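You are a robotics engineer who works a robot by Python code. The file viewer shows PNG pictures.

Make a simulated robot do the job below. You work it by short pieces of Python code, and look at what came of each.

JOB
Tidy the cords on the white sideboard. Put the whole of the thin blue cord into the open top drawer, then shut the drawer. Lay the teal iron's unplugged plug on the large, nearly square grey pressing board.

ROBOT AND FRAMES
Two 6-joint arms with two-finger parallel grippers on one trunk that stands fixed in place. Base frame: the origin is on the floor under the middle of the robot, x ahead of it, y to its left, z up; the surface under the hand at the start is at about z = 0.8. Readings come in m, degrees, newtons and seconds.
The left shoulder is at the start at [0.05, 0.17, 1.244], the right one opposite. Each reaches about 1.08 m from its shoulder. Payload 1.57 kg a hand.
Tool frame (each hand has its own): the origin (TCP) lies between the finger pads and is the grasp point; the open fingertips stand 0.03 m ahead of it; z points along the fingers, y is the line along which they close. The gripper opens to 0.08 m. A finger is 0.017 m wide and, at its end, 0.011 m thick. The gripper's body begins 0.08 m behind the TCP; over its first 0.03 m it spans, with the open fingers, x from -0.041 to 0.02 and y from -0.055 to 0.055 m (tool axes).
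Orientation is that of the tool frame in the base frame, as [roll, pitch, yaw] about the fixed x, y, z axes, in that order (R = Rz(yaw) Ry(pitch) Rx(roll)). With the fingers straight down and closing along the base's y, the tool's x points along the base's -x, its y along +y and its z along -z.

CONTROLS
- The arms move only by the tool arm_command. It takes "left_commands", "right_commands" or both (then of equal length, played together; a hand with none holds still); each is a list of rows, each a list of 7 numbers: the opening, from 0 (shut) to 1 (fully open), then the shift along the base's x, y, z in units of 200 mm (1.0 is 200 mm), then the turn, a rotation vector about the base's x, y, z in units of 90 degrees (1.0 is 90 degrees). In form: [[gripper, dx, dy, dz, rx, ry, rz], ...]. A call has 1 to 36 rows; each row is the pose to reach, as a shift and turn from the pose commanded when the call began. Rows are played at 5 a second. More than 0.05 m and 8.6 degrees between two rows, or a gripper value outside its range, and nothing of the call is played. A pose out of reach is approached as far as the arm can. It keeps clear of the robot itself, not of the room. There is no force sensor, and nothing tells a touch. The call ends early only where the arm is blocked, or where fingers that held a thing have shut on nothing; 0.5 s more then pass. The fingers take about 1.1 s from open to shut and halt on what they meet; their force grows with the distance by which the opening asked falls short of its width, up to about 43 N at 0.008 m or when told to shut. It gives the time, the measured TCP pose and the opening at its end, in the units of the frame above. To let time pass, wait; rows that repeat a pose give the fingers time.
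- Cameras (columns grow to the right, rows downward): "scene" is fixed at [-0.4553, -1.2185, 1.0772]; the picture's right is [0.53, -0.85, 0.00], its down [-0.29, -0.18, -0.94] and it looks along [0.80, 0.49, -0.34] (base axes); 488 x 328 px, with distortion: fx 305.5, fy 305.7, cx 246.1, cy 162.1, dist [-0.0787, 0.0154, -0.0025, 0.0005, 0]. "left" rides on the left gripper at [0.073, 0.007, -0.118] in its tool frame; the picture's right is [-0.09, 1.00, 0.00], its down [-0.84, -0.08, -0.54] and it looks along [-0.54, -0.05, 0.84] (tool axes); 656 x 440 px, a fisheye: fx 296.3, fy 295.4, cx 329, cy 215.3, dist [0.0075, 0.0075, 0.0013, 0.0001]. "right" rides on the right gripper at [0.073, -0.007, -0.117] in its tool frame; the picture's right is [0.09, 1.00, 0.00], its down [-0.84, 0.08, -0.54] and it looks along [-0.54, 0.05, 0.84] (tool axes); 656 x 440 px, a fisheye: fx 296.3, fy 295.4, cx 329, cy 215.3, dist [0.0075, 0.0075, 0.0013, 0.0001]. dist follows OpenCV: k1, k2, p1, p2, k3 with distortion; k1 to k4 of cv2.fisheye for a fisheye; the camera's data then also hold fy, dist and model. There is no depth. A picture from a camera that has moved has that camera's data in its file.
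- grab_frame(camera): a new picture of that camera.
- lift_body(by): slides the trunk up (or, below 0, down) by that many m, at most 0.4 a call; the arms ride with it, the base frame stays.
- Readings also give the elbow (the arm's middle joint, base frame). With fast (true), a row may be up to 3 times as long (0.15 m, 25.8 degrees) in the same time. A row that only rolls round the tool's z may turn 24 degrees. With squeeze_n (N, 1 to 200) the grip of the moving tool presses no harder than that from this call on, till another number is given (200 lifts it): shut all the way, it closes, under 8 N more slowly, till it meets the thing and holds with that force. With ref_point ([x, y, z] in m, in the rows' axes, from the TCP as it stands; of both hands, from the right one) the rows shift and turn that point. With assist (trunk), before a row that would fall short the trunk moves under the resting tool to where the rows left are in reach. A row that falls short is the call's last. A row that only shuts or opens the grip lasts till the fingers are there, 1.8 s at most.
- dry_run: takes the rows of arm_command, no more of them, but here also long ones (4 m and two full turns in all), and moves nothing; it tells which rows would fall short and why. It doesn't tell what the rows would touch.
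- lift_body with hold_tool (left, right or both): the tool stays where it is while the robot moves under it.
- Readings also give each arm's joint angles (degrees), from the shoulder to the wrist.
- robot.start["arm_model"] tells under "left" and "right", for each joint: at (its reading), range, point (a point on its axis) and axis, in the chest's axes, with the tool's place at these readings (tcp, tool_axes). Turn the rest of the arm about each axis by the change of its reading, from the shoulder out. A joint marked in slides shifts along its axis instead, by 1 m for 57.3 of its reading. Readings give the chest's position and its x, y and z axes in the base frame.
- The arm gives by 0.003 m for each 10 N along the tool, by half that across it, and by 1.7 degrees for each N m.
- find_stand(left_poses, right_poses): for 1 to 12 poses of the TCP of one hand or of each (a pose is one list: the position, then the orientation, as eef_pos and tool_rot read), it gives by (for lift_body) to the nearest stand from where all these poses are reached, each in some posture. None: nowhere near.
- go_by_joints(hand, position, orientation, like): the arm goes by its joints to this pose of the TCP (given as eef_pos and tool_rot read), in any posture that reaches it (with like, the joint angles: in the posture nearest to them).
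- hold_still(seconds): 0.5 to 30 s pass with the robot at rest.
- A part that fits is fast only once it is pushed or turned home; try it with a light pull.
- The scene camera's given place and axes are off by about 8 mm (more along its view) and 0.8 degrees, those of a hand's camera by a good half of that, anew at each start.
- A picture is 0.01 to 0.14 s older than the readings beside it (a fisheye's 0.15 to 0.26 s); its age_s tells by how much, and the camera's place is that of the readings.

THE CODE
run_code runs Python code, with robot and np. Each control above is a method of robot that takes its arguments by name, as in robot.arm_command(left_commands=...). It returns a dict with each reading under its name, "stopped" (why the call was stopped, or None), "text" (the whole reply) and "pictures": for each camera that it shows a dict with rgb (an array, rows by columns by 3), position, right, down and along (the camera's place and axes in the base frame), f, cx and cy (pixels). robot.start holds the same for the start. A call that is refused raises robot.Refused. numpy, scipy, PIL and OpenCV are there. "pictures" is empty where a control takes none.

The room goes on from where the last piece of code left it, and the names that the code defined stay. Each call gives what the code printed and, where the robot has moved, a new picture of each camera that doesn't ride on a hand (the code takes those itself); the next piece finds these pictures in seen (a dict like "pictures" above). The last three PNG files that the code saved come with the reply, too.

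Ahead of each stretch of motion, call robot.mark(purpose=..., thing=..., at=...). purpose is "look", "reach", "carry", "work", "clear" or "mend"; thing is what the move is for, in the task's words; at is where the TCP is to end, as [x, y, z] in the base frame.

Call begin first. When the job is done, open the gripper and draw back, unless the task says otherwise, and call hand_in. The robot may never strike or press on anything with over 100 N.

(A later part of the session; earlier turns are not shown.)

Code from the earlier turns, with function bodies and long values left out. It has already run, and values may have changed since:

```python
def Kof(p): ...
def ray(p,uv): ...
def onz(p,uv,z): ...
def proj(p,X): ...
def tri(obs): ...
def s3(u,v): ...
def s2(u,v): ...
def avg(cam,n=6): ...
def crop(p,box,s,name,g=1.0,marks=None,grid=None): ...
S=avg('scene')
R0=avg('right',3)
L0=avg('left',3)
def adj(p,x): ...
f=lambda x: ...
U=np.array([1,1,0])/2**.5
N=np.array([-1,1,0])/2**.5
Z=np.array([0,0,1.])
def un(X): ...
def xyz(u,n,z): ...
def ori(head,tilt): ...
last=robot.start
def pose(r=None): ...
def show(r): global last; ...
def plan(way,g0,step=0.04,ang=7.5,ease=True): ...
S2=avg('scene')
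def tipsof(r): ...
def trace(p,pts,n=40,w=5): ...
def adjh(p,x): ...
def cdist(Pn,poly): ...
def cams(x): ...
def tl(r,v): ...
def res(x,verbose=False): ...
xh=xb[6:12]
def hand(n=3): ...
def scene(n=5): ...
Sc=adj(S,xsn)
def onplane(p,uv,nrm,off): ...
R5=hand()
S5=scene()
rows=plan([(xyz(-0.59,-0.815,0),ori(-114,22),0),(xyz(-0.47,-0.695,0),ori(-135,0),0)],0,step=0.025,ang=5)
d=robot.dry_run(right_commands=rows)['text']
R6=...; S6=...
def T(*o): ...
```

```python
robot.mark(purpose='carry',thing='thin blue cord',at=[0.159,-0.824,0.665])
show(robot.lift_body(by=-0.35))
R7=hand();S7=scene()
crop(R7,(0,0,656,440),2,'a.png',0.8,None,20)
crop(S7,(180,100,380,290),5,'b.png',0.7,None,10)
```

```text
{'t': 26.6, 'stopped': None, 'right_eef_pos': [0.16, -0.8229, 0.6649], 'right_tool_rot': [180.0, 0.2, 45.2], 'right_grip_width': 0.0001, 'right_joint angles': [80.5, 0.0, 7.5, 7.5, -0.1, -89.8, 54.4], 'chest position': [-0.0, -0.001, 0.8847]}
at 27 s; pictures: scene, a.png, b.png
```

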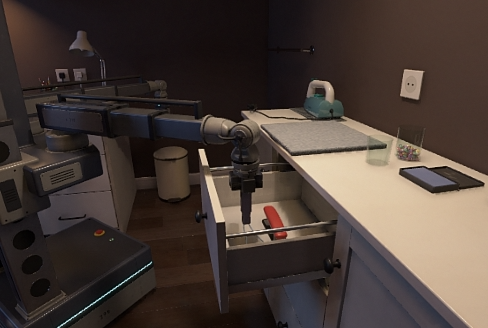

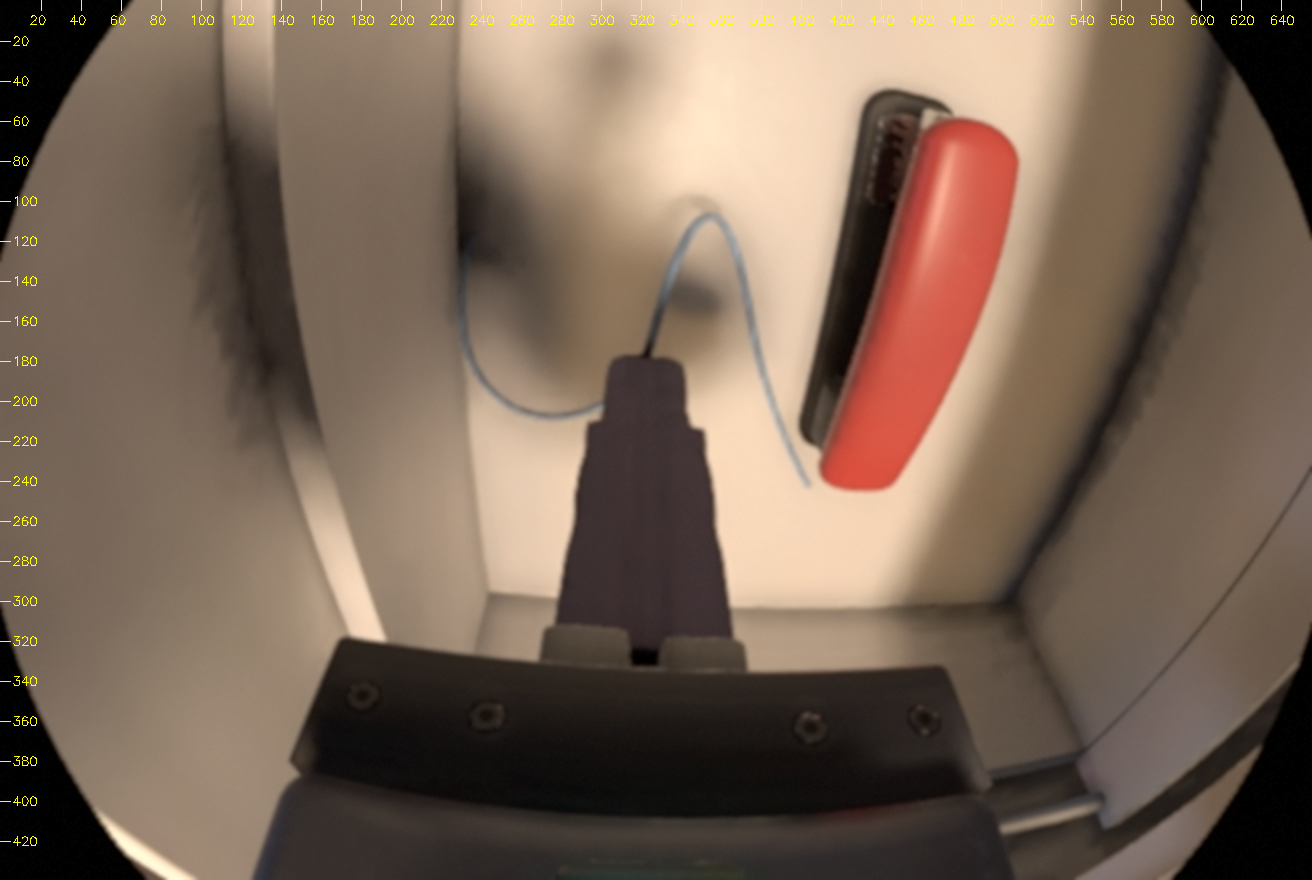

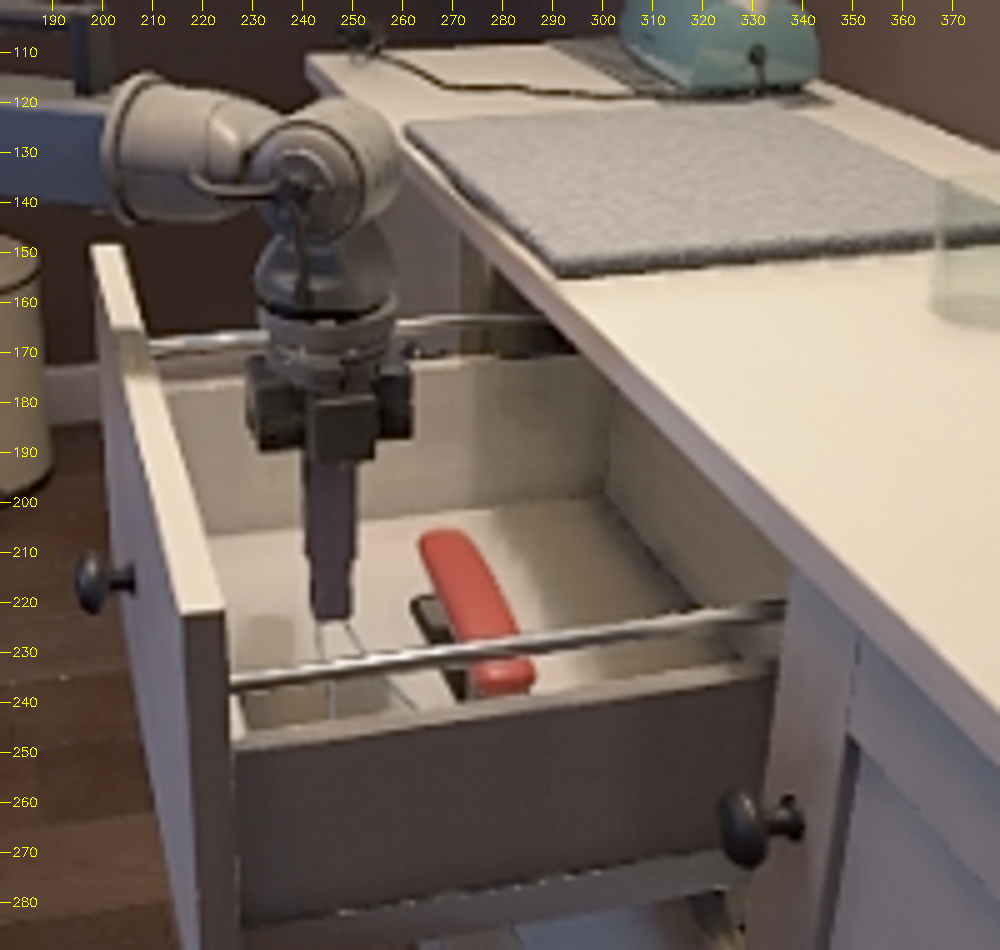

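```python
robot.mark(purpose='clear',thing='thin blue cord',at=[0.16,-0.823,0.83])
show(robot.arm_command(right_commands=[[0.4,0,0,0,0,0,0]]))
R8=hand(1)
show(robot.lift_body(by=0.165))
R9=hand();S9=scene()
crop(R8,(0,0,656,440),1,'c.png',0.8,None,20)
crop(R9,(0,0,656,440),2,'a.png',0.8,None,20)
crop(S9,(180,100,380,328),5,'b.png',0.7,None,10)
```

```text
{'t': 27.7, 'stopped': None, 'right_eef_pos': [0.1597, -0.8232, 0.6648], 'right_tool_rot': [180.0, 0.2, 45.2], 'right_grip_width': 0.032, 'right_joint angles': [80.5, 0.0, 7.5, 7.5, -0.1, -89.9, 54.4], 'chest position': [-0.0, -0.001, 0.8846]}
["right joints allow a turn about the tool's z of: [110.0, -220.0]"]
{'t': 30.1, 'stopped': None, 'right_eef_pos': [0.1588, -0.8232, 0.83], 'right_tool_rot': [180.0, 0.2, 45.2], 'right_grip_width': 0.032, 'right_joint angles': [80.5, 0.0, 7.5, 7.5, -0.1, -89.9, 54.4], 'chest position': [-0.0002, -0.0019, 1.0506]}
at 30 s; pictures: scene, c.png, a.png, b.png
```

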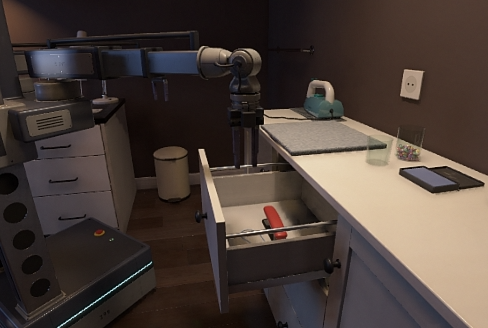

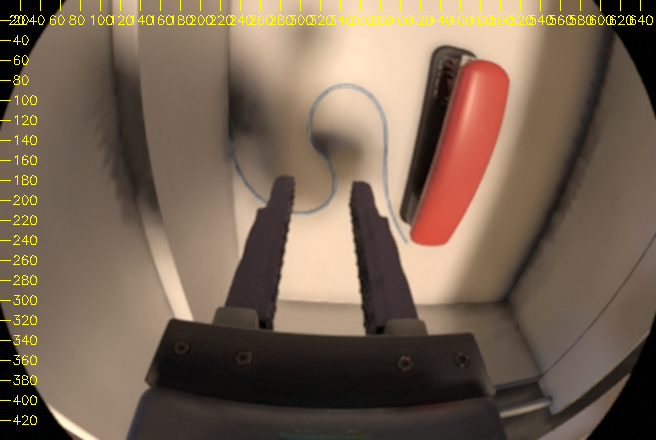

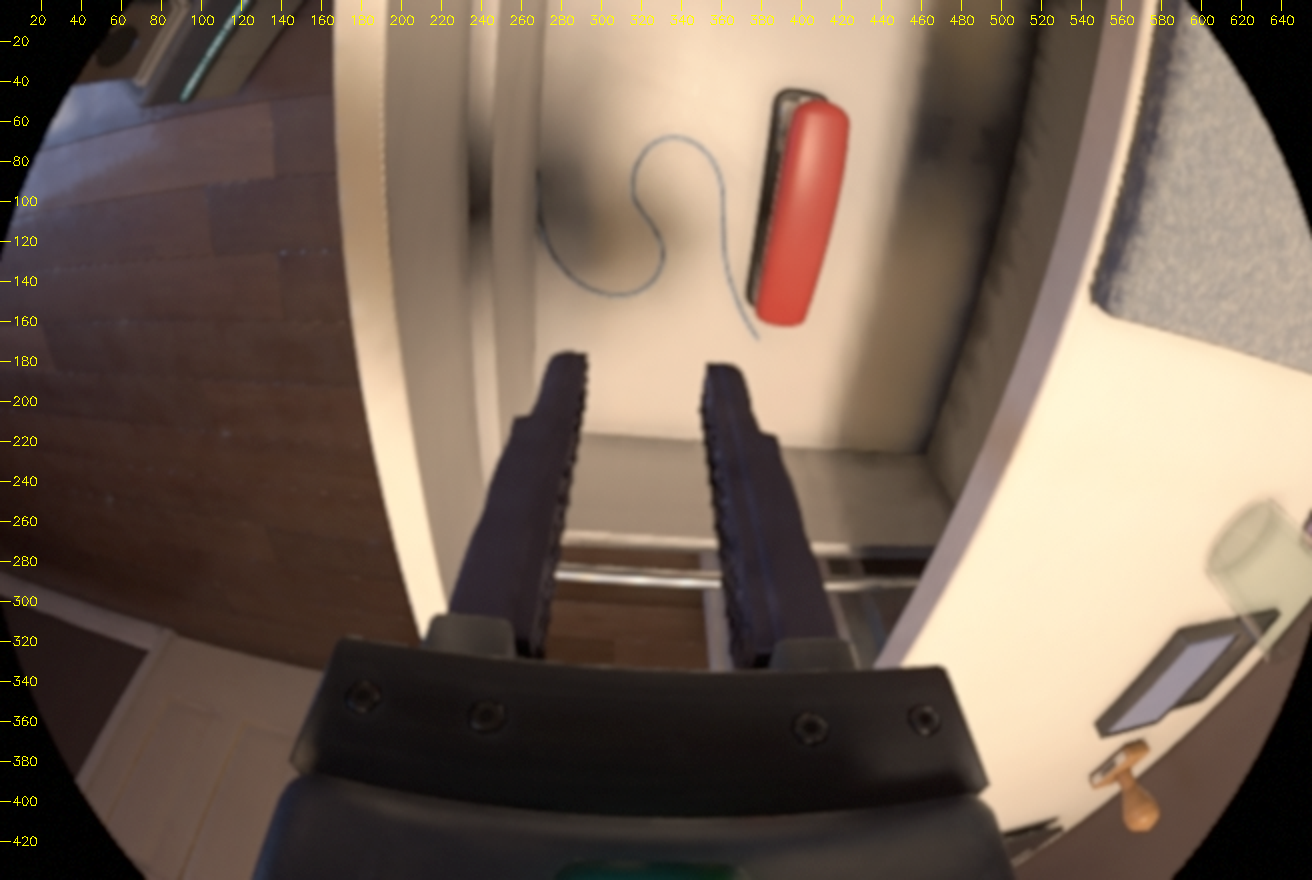

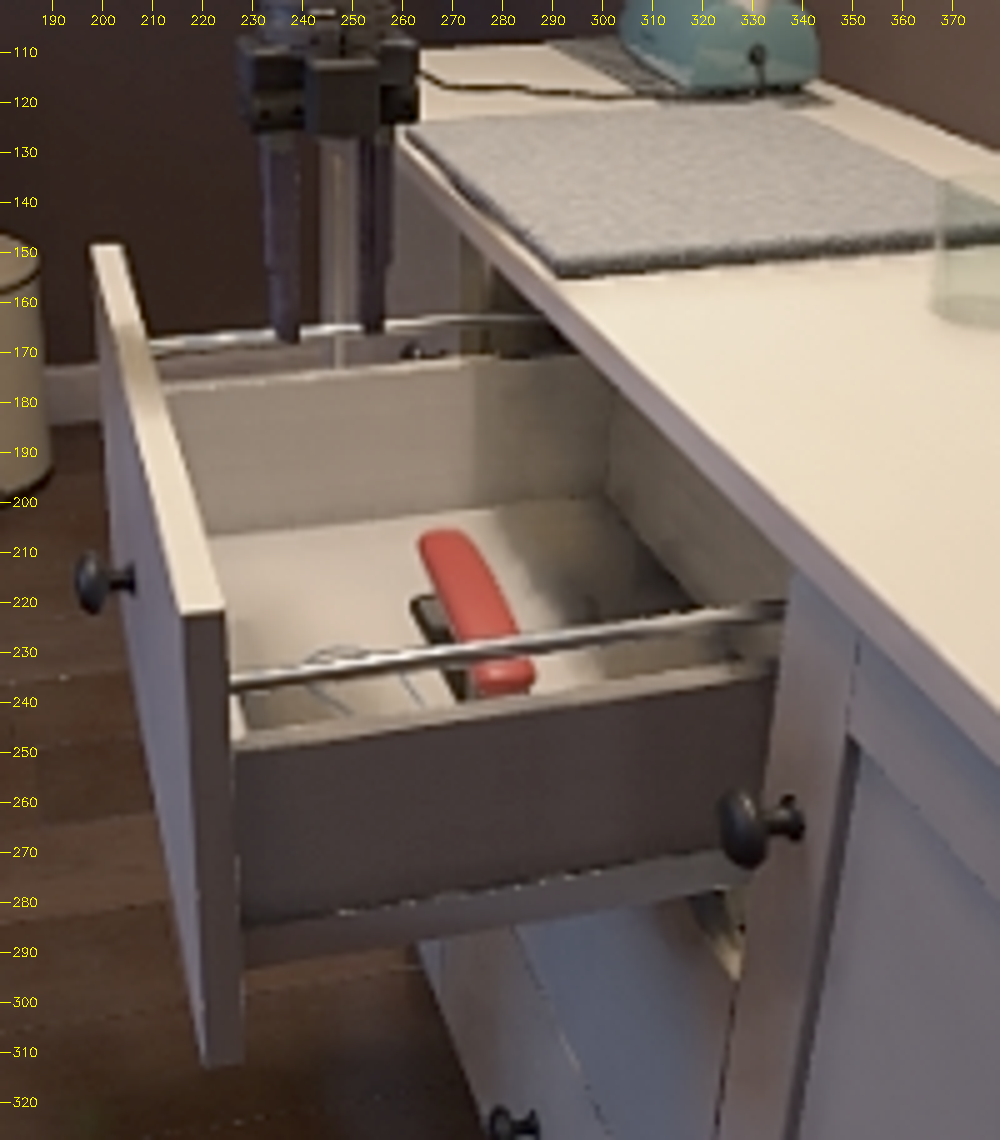

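```python
Rp=ori(-45,35); tcp=xyz(-0.445,-0.56,0.722)-0.03*Rp.apply(Z)
rows=plan([(tcp,Rp,0.25)],0.4)
d=robot.dry_run(right_commands=rows)['text'];print(len(rows),d)
if 'fall short:' not in d:
    robot.mark(purpose='reach',thing='top drawer',at=[float(v) for v in tcp])
    show(robot.arm_command(right_commands=rows))
    t=un(tl(last,[0,0,0.03]))[0];print(t)
    if last['stopped'] is None and t[1]>-0.568:
        show(robot.lift_body(by=float(0.722-t[2])))
    R10=hand();S10=scene()
    crop(R10,(0,0,656,440),2,'a.png',0.8,None,20)
    crop(S10,(100,100,380,328),4,'b.png',0.7,None,10)
print('door edge',un(onplane(S9,[(337.5,214),(333,255),(326,300)],U,-0.679)))
print('far door edge',un(onplane(S9,[(271.5,148),(272,168)],U,-0.211)))
```

```text
15 every row is in reach
{'t': 33.7, 'stopped': None, 'right_eef_pos': [0.0693, -0.6992, 0.8685], 'right_tool_rot': [-180.0, 34.9, 135.0], 'right_grip_width': 0.0212, 'right_joint angles': [98.9, 0.0, 1.3, 1.3, 29.4, -70.2, -59.2], 'chest position': [-0.0005, -0.0015, 1.0506]}
["right joints allow a turn about the tool's z of: [230.0, -110.0]"]
[-0.4454 -0.5606  0.8439]
{'t': 35.7, 'stopped': None, 'right_eef_pos': [0.0694, -0.6989, 0.7489], 'right_tool_rot': [-180.0, 34.9, 135.0], 'right_grip_width': 0.0212, 'right_joint angles': [98.9, 0.0, 1.3, 1.3, 29.4, -70.2, -59.1], 'chest position': [0.0006, -0.0023, 0.9293]}
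door edge [[-0.679  -0.8448  0.7584]
 [-0.679  -0.8461  0.6542]
 [-0.679  -0.8431  0.5228]]
far door edge [[-0.211  -0.8444  0.7541]
 [-0.211  -0.8478  0.6794]]
at 36 s; pictures: scene, a.png, b.png
```

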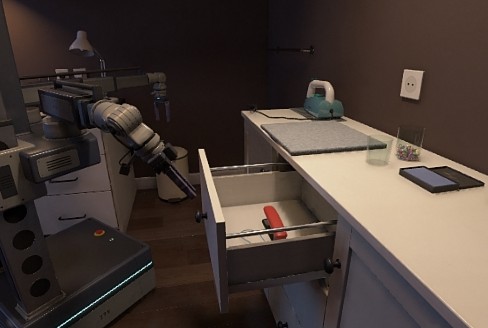

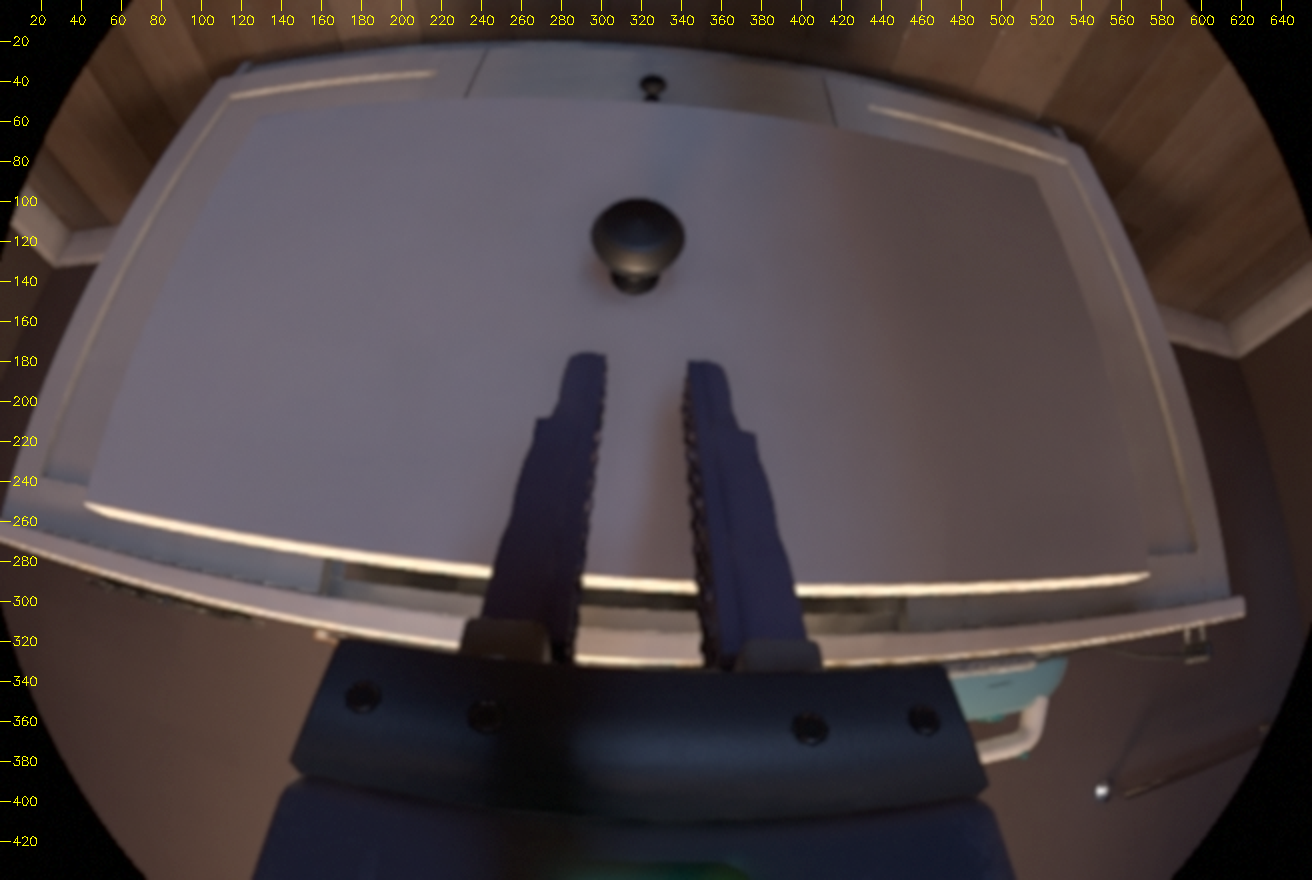

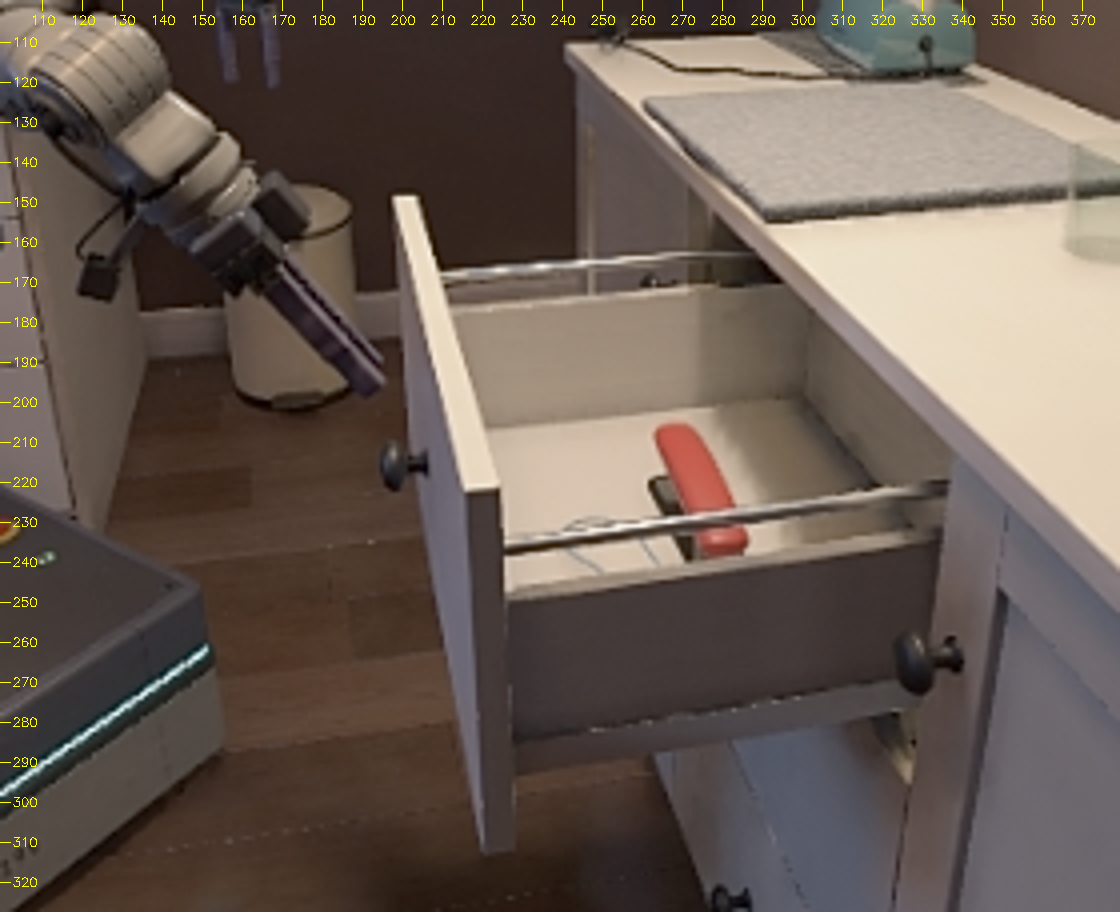

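```python
t=un(tl(last,[0,0,0.03]))[0]; D=t[1]+0.838
v=np.r_[0.01,0.01,0.01,0.015,[0.022]*9,0.015,0.01,0.006,0.004,0.002]; s=np.cumsum(v)/v.sum()*D
rows=[[0.25]+[float(x) for x in -N*k/0.2]+[0,0,0] for k in s]
d=robot.dry_run(right_commands=rows)['text'];print(len(rows),d,D)
if 'fall short:' not in d:
    robot.mark(purpose='work',thing='top drawer',at=[float(x) for x in pose()[0]-N*D])
    show(robot.arm_command(right_commands=rows))
    print(un(tl(last,[0,0,0.03])))
    R11=hand();S11=scene()
    crop(R11,(0,0,656,440),2,'a.png',0.7,None,20)
    crop(S11,(230,120,380,328),5,'b.png',0.6,None,10)
```

```text
18 every row is in reach 0.2775654838110101
{'t': 39.5, 'stopped': None, 'right_eef_pos': [0.2636, -0.8937, 0.748], 'right_tool_rot': [-179.9, 34.7, 135.1], 'right_grip_width': 0.0212, 'right_joint angles': [78.7, 0.0, 7.0, 7.0, 21.0, -61.7, -39.1], 'chest position': [0.0006, -0.0022, 0.9293]}
["right joints allow a turn about the tool's z of: [210.0, -130.0]"]
[[-0.4456 -0.8354  0.7233]]
at 40 s; pictures: scene, a.png, b.png
```

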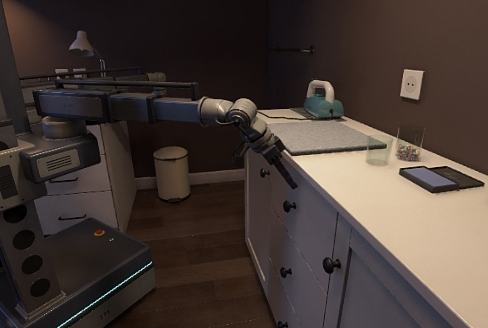

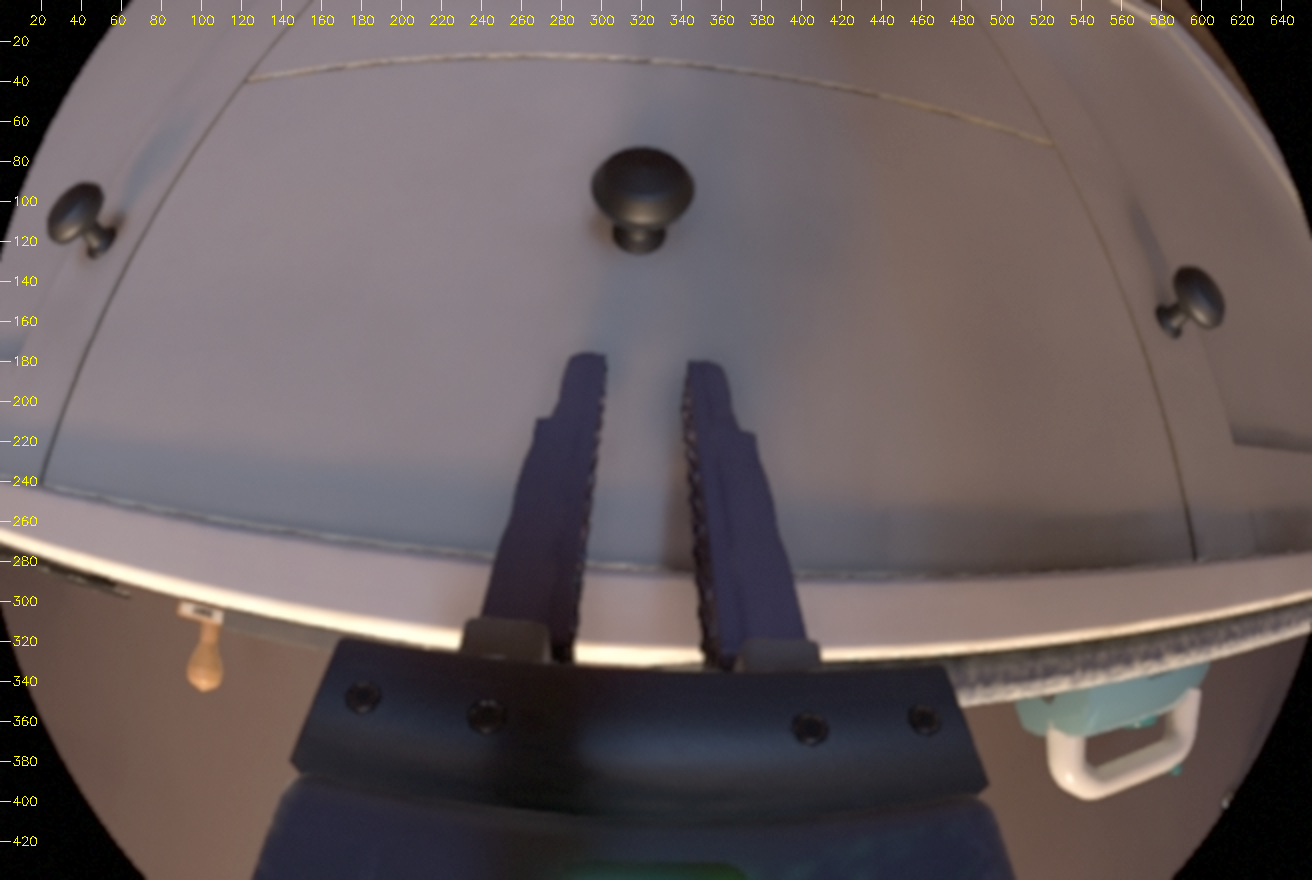

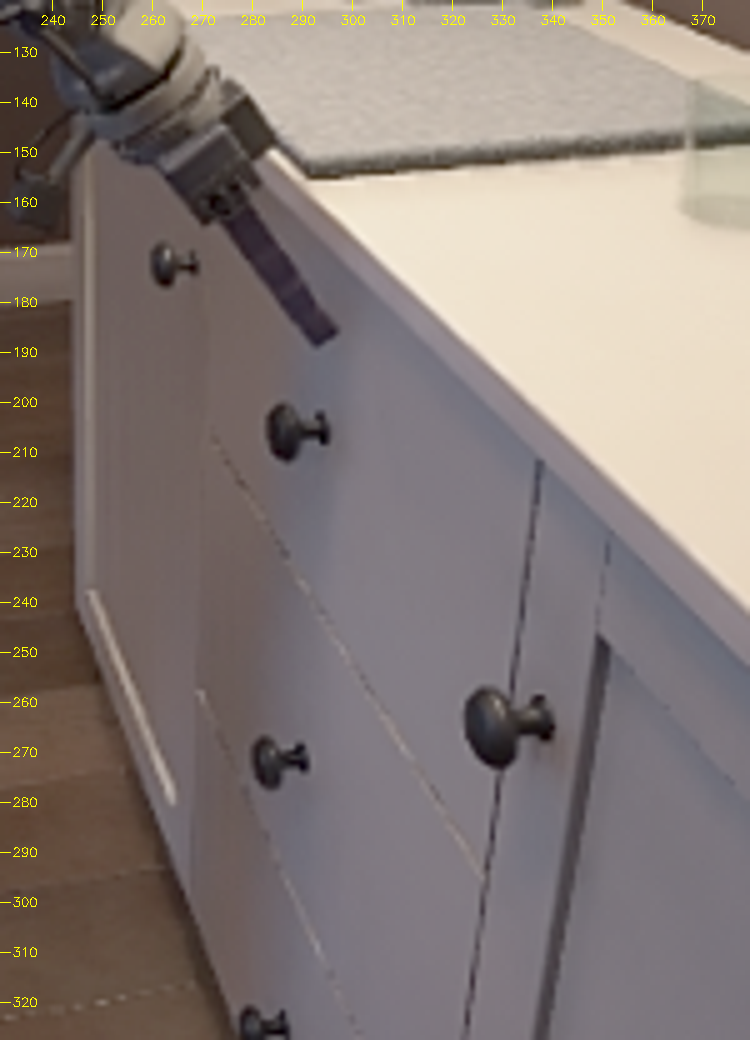

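```python
print('knobs',un(onplane(S11,[(286.3,205.8),(283,272),(280,324.5)],U,-0.445)))
crop(R10,(550,290,630,350),12,'a.png',0.6,None,10)
crop(S,(232,92,285,125),18,'b.png',0.5,None,5)
R0c=adjh(R0,xh)
crop(R0c,(140,180,460,350),4,'c.png',0.6,None,10)
print('plug',tri([(Sc,(250.5,106)),(R10,(597,326))]),T((Sc,(250.5,106)),(R10,(597,326))))
B=onz(Sc,[(260.7,124.6),(290.5,152.5),s3(1160,433)],0.809);print('board',B,un(B),un(onz(R0c,[s2(596,222),s2(55,220),s2(322,487)],0.809)))
Ld=onz(R0c,[s2(400,441),s2(500,440),s2(560,450),s2(620,453),s2(680,468),s2(740,478),s2(800,487)],0.803);print(Ld,un(Ld))
print('iron inlet',un(onz(Sc,[(331,119.5)],0.8)))
```

```text
knobs [[-0.445  -0.8196  0.6563]
 [-0.445  -0.8191  0.4175]
 [-0.445  -0.8181  0.1844]]
plug (array([ 0.7293, -0.4886,  0.8293]), [0.0029222686072674343, 0.0029222686072675036]) (array([ 0.1702, -0.8612,  0.8293]), 0.0029)
board [[ 0.5275 -0.6568  0.809 ]
 [ 0.29   -0.8884  0.809 ]
 [ 0.511  -1.1034  0.809 ]] [[-0.0914 -0.8374  0.809 ]
 [-0.4232 -0.8333  0.809 ]
 [-0.4189 -1.1415  0.809 ]] [[-0.0958 -0.8332  0.809 ]
 [-0.4248 -1.1331  0.809 ]
 [-0.0979 -1.1336  0.809 ]]
[[ 0.6856 -0.7953  0.803 ]
 [ 0.678  -0.7184  0.803 ]
 [ 0.6827 -0.6758  0.803 ]
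 [ 0.6817 -0.6338  0.803 ]
 [ 0.691  -0.5909  0.803 ]
 [ 0.6965 -0.5467  0.803 ]
 [ 0.7016 -0.5001  0.803 ]] [[-0.0776 -1.0472  0.803 ]
 [-0.0286 -0.9875  0.803 ]
 [ 0.0049 -0.9606  0.803 ]
 [ 0.0338 -0.9302  0.803 ]
 [ 0.0708 -0.9064  0.803 ]
 [ 0.1059 -0.879   0.803 ]
 [ 0.1424 -0.8497  0.803 ]]
iron inlet [[-0.0413 -1.1523  0.8   ]]
at 40 s; pictures: a.png, b.png, c.png
```

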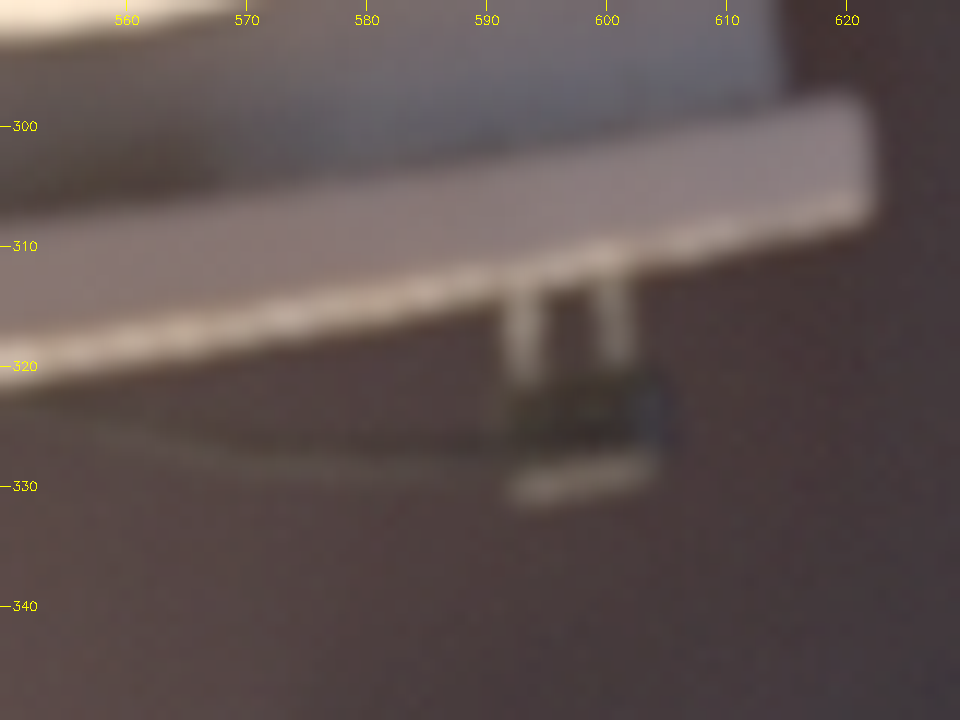

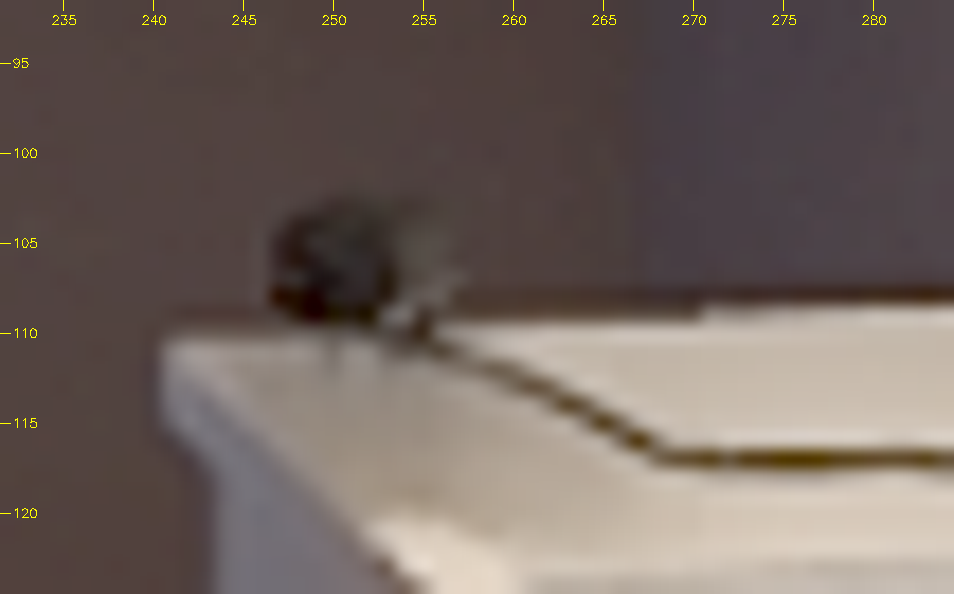

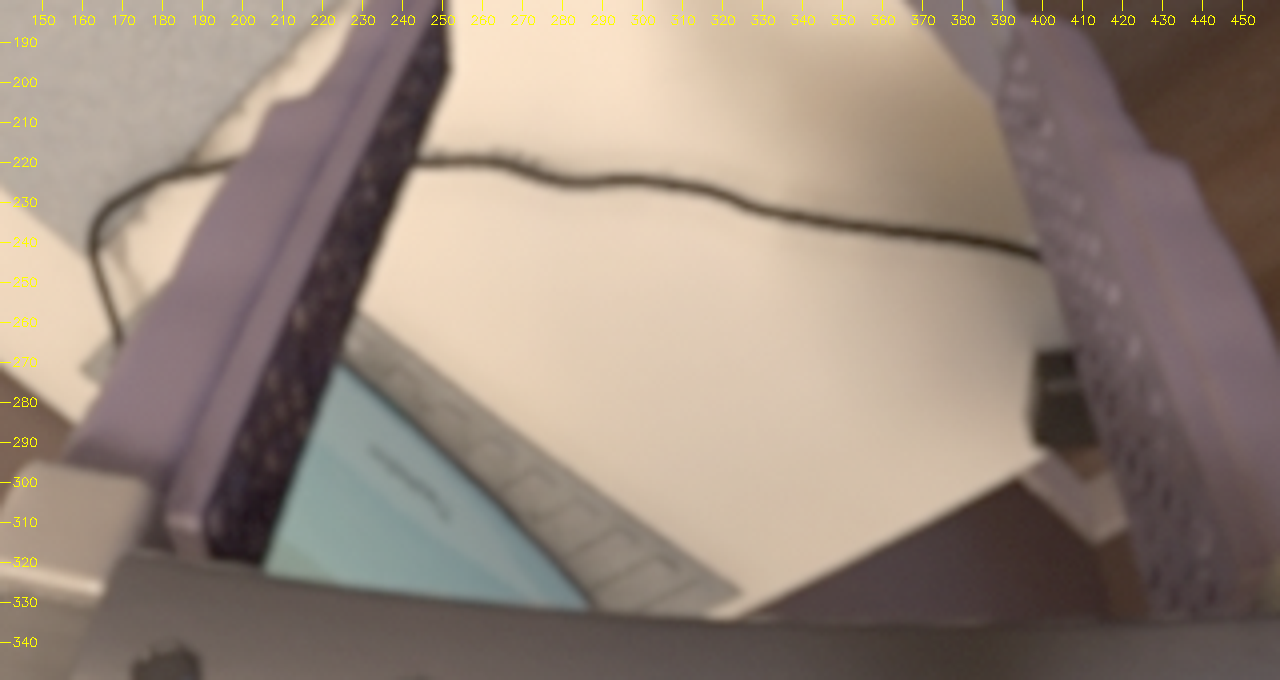

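```python
rows=plan([(xyz(-0.425,-0.765,0),Rp,0.25),(xyz(0.09,-0.735,0),ori(5,0),0.8)],0.25,step=0.045)
d=robot.dry_run(right_commands=rows)['text'];print(len(rows),d)
if 'fall short:' not in d:
    robot.mark(purpose='reach',thing="teal iron's plug",at=[0.729,-0.489,0.845])
    show(robot.arm_command(right_commands=rows))
    if last['stopped'] is None:
        R12=hand()
        show(robot.lift_body(by=0.21))
    R13=hand();S13=scene()
    crop(R12,(0,0,656,440),2,'b.png',0.6,None,20)
    crop(R13,(0,0,656,440),2,'a.png',0.7,None,20)
```

```text
15 every row is in reach
{'t': 42.5, 'stopped': None, 'right_eef_pos': [0.4748, -0.5893, 0.7152], 'right_tool_rot': [-176.2, 12.7, 167.3], 'right_grip_width': 0.0486, 'right_joint angles': [46.2, 0.0, 4.2, 4.2, 3.9, -77.2, -33.4], 'chest position': [0.0011, -0.0022, 0.9292]}
["right hand out of reach, approached as far as the arm can: row 10 (row 10: the arm can't take that pose from this posture; short by 0.011 m and 1.0 degrees)", "right joints allow a turn about the tool's z of: [200.0, -130.0]"]
{'t': 45.4, 'stopped': None, 'right_eef_pos': [0.473, -0.5909, 0.9231], 'right_tool_rot': [-176.2, 12.7, 167.3], 'right_grip_width': 0.0486, 'right_joint angles': [46.2, 0.0, 4.2, 4.2, 3.9, -77.1, -33.4], 'chest position': [0.0008, 0.0006, 1.1391]}
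at 45 s; pictures: scene, b.png, a.png
```

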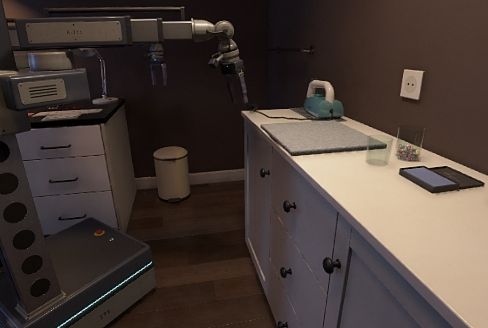

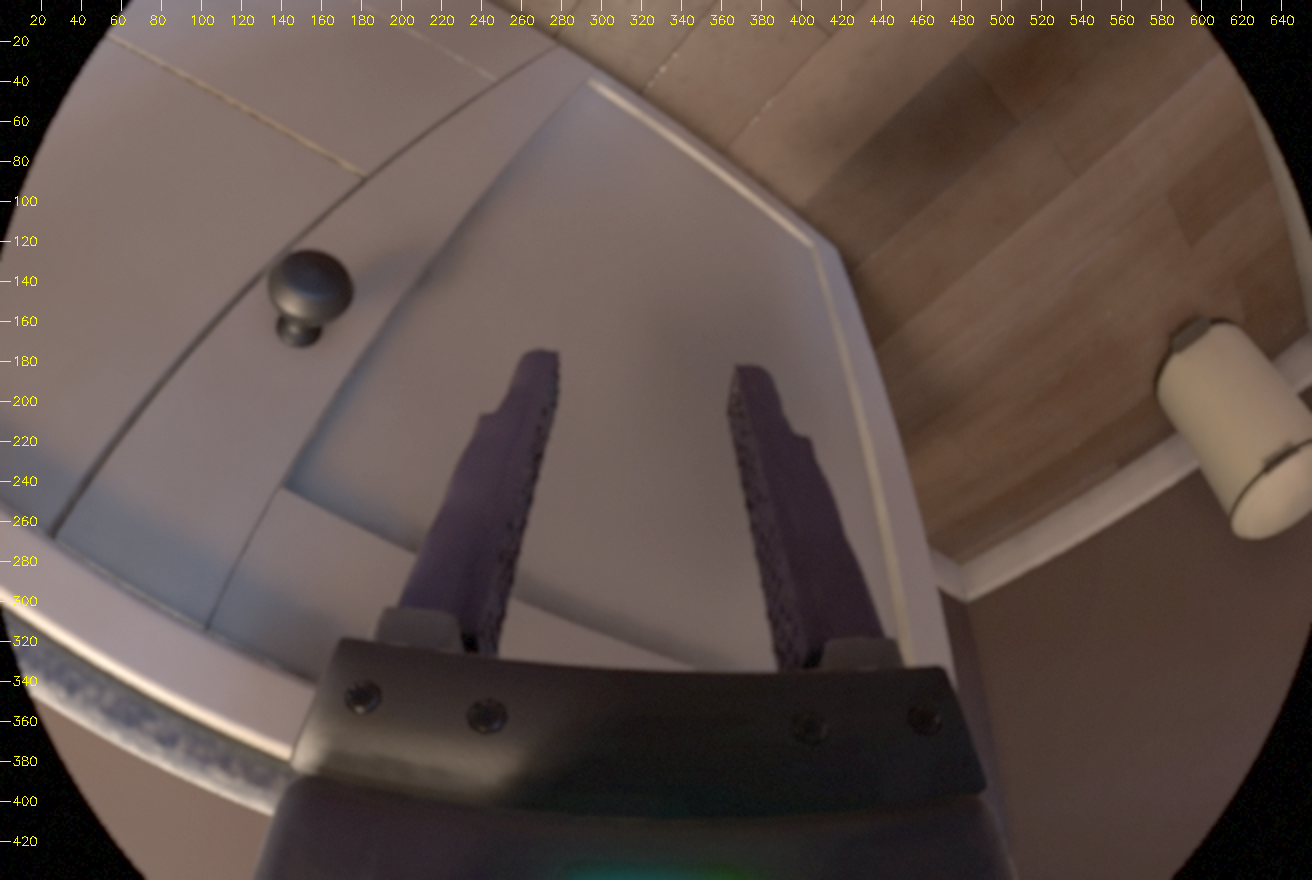

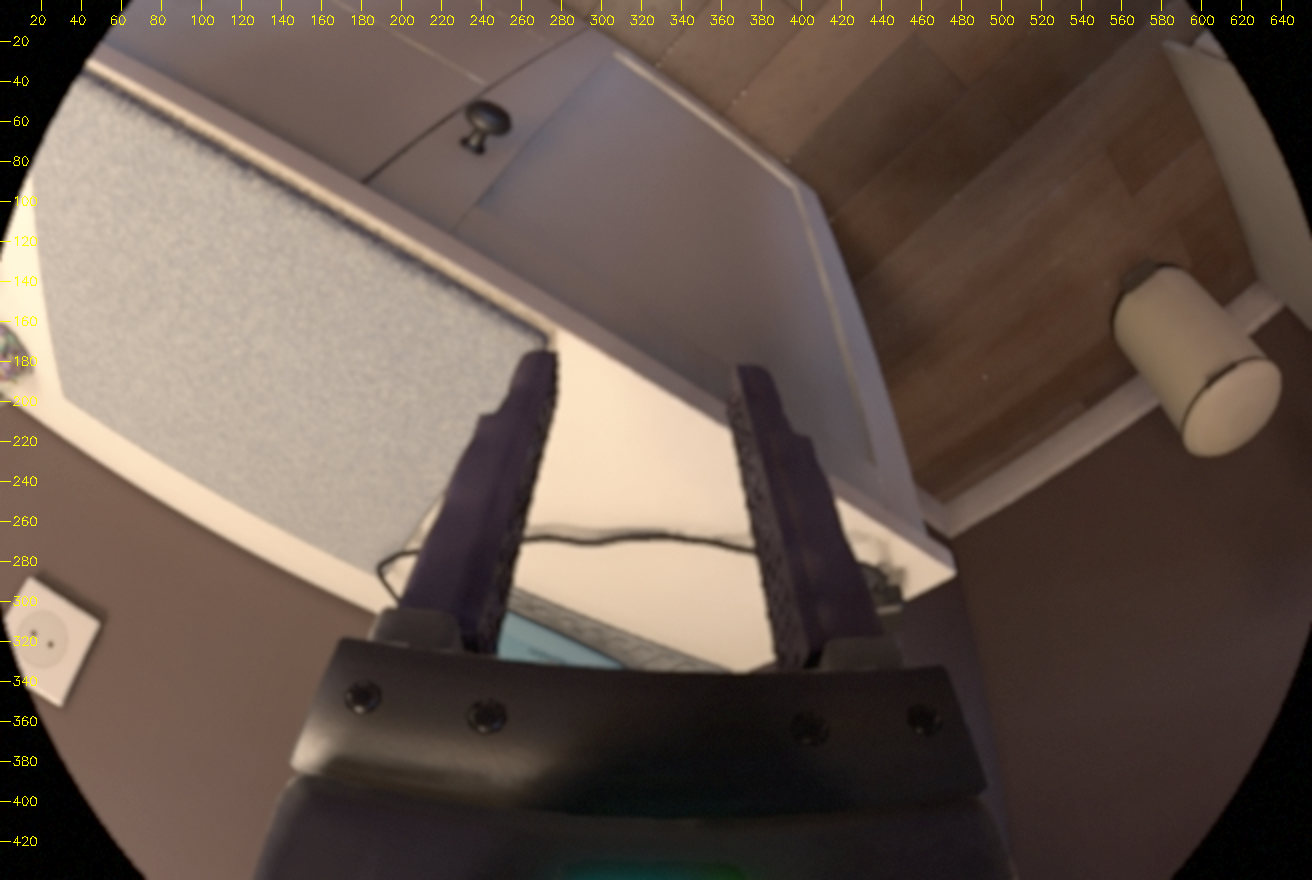

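```python
rows=plan([(np.array([0.70,-0.495]),ori(0,0),0.85)],0.61,step=0.032)
d=robot.dry_run(right_commands=rows)['text'];print(len(rows),d)
if 'fall short:' not in d:
    show(robot.arm_command(right_commands=rows))
    R14=hand(5);S14=scene()
    crop(R14,(0,0,656,440),2,'a.png',0.7,None,20)
    m=proj(R14,[0.729,-0.489,0.825])[0].astype(int)
    crop(R14,(m[0]-80,m[1]-60,m[0]+80,m[1]+60),8,'b.png',0.5,None,10)
    crop(R13,(410,255,490,320),12,'c.png',0.6,None,10)
```

```text
11 every row is in reach
{'t': 47.9, 'stopped': None, 'right_eef_pos': [0.7019, -0.4938, 0.9178], 'right_tool_rot': [-180.0, 0.1, 179.7], 'right_grip_width': 0.0672, 'right_joint angles': [26.5, 0.0, 9.3, 9.3, 0.1, -89.7, -26.3], 'chest position': [0.0011, 0.0007, 1.1391]}
["right joints allow a turn about the tool's z of: [190.0, -140.0]"]
at 48 s; pictures: scene, a.png, b.png, c.png
```

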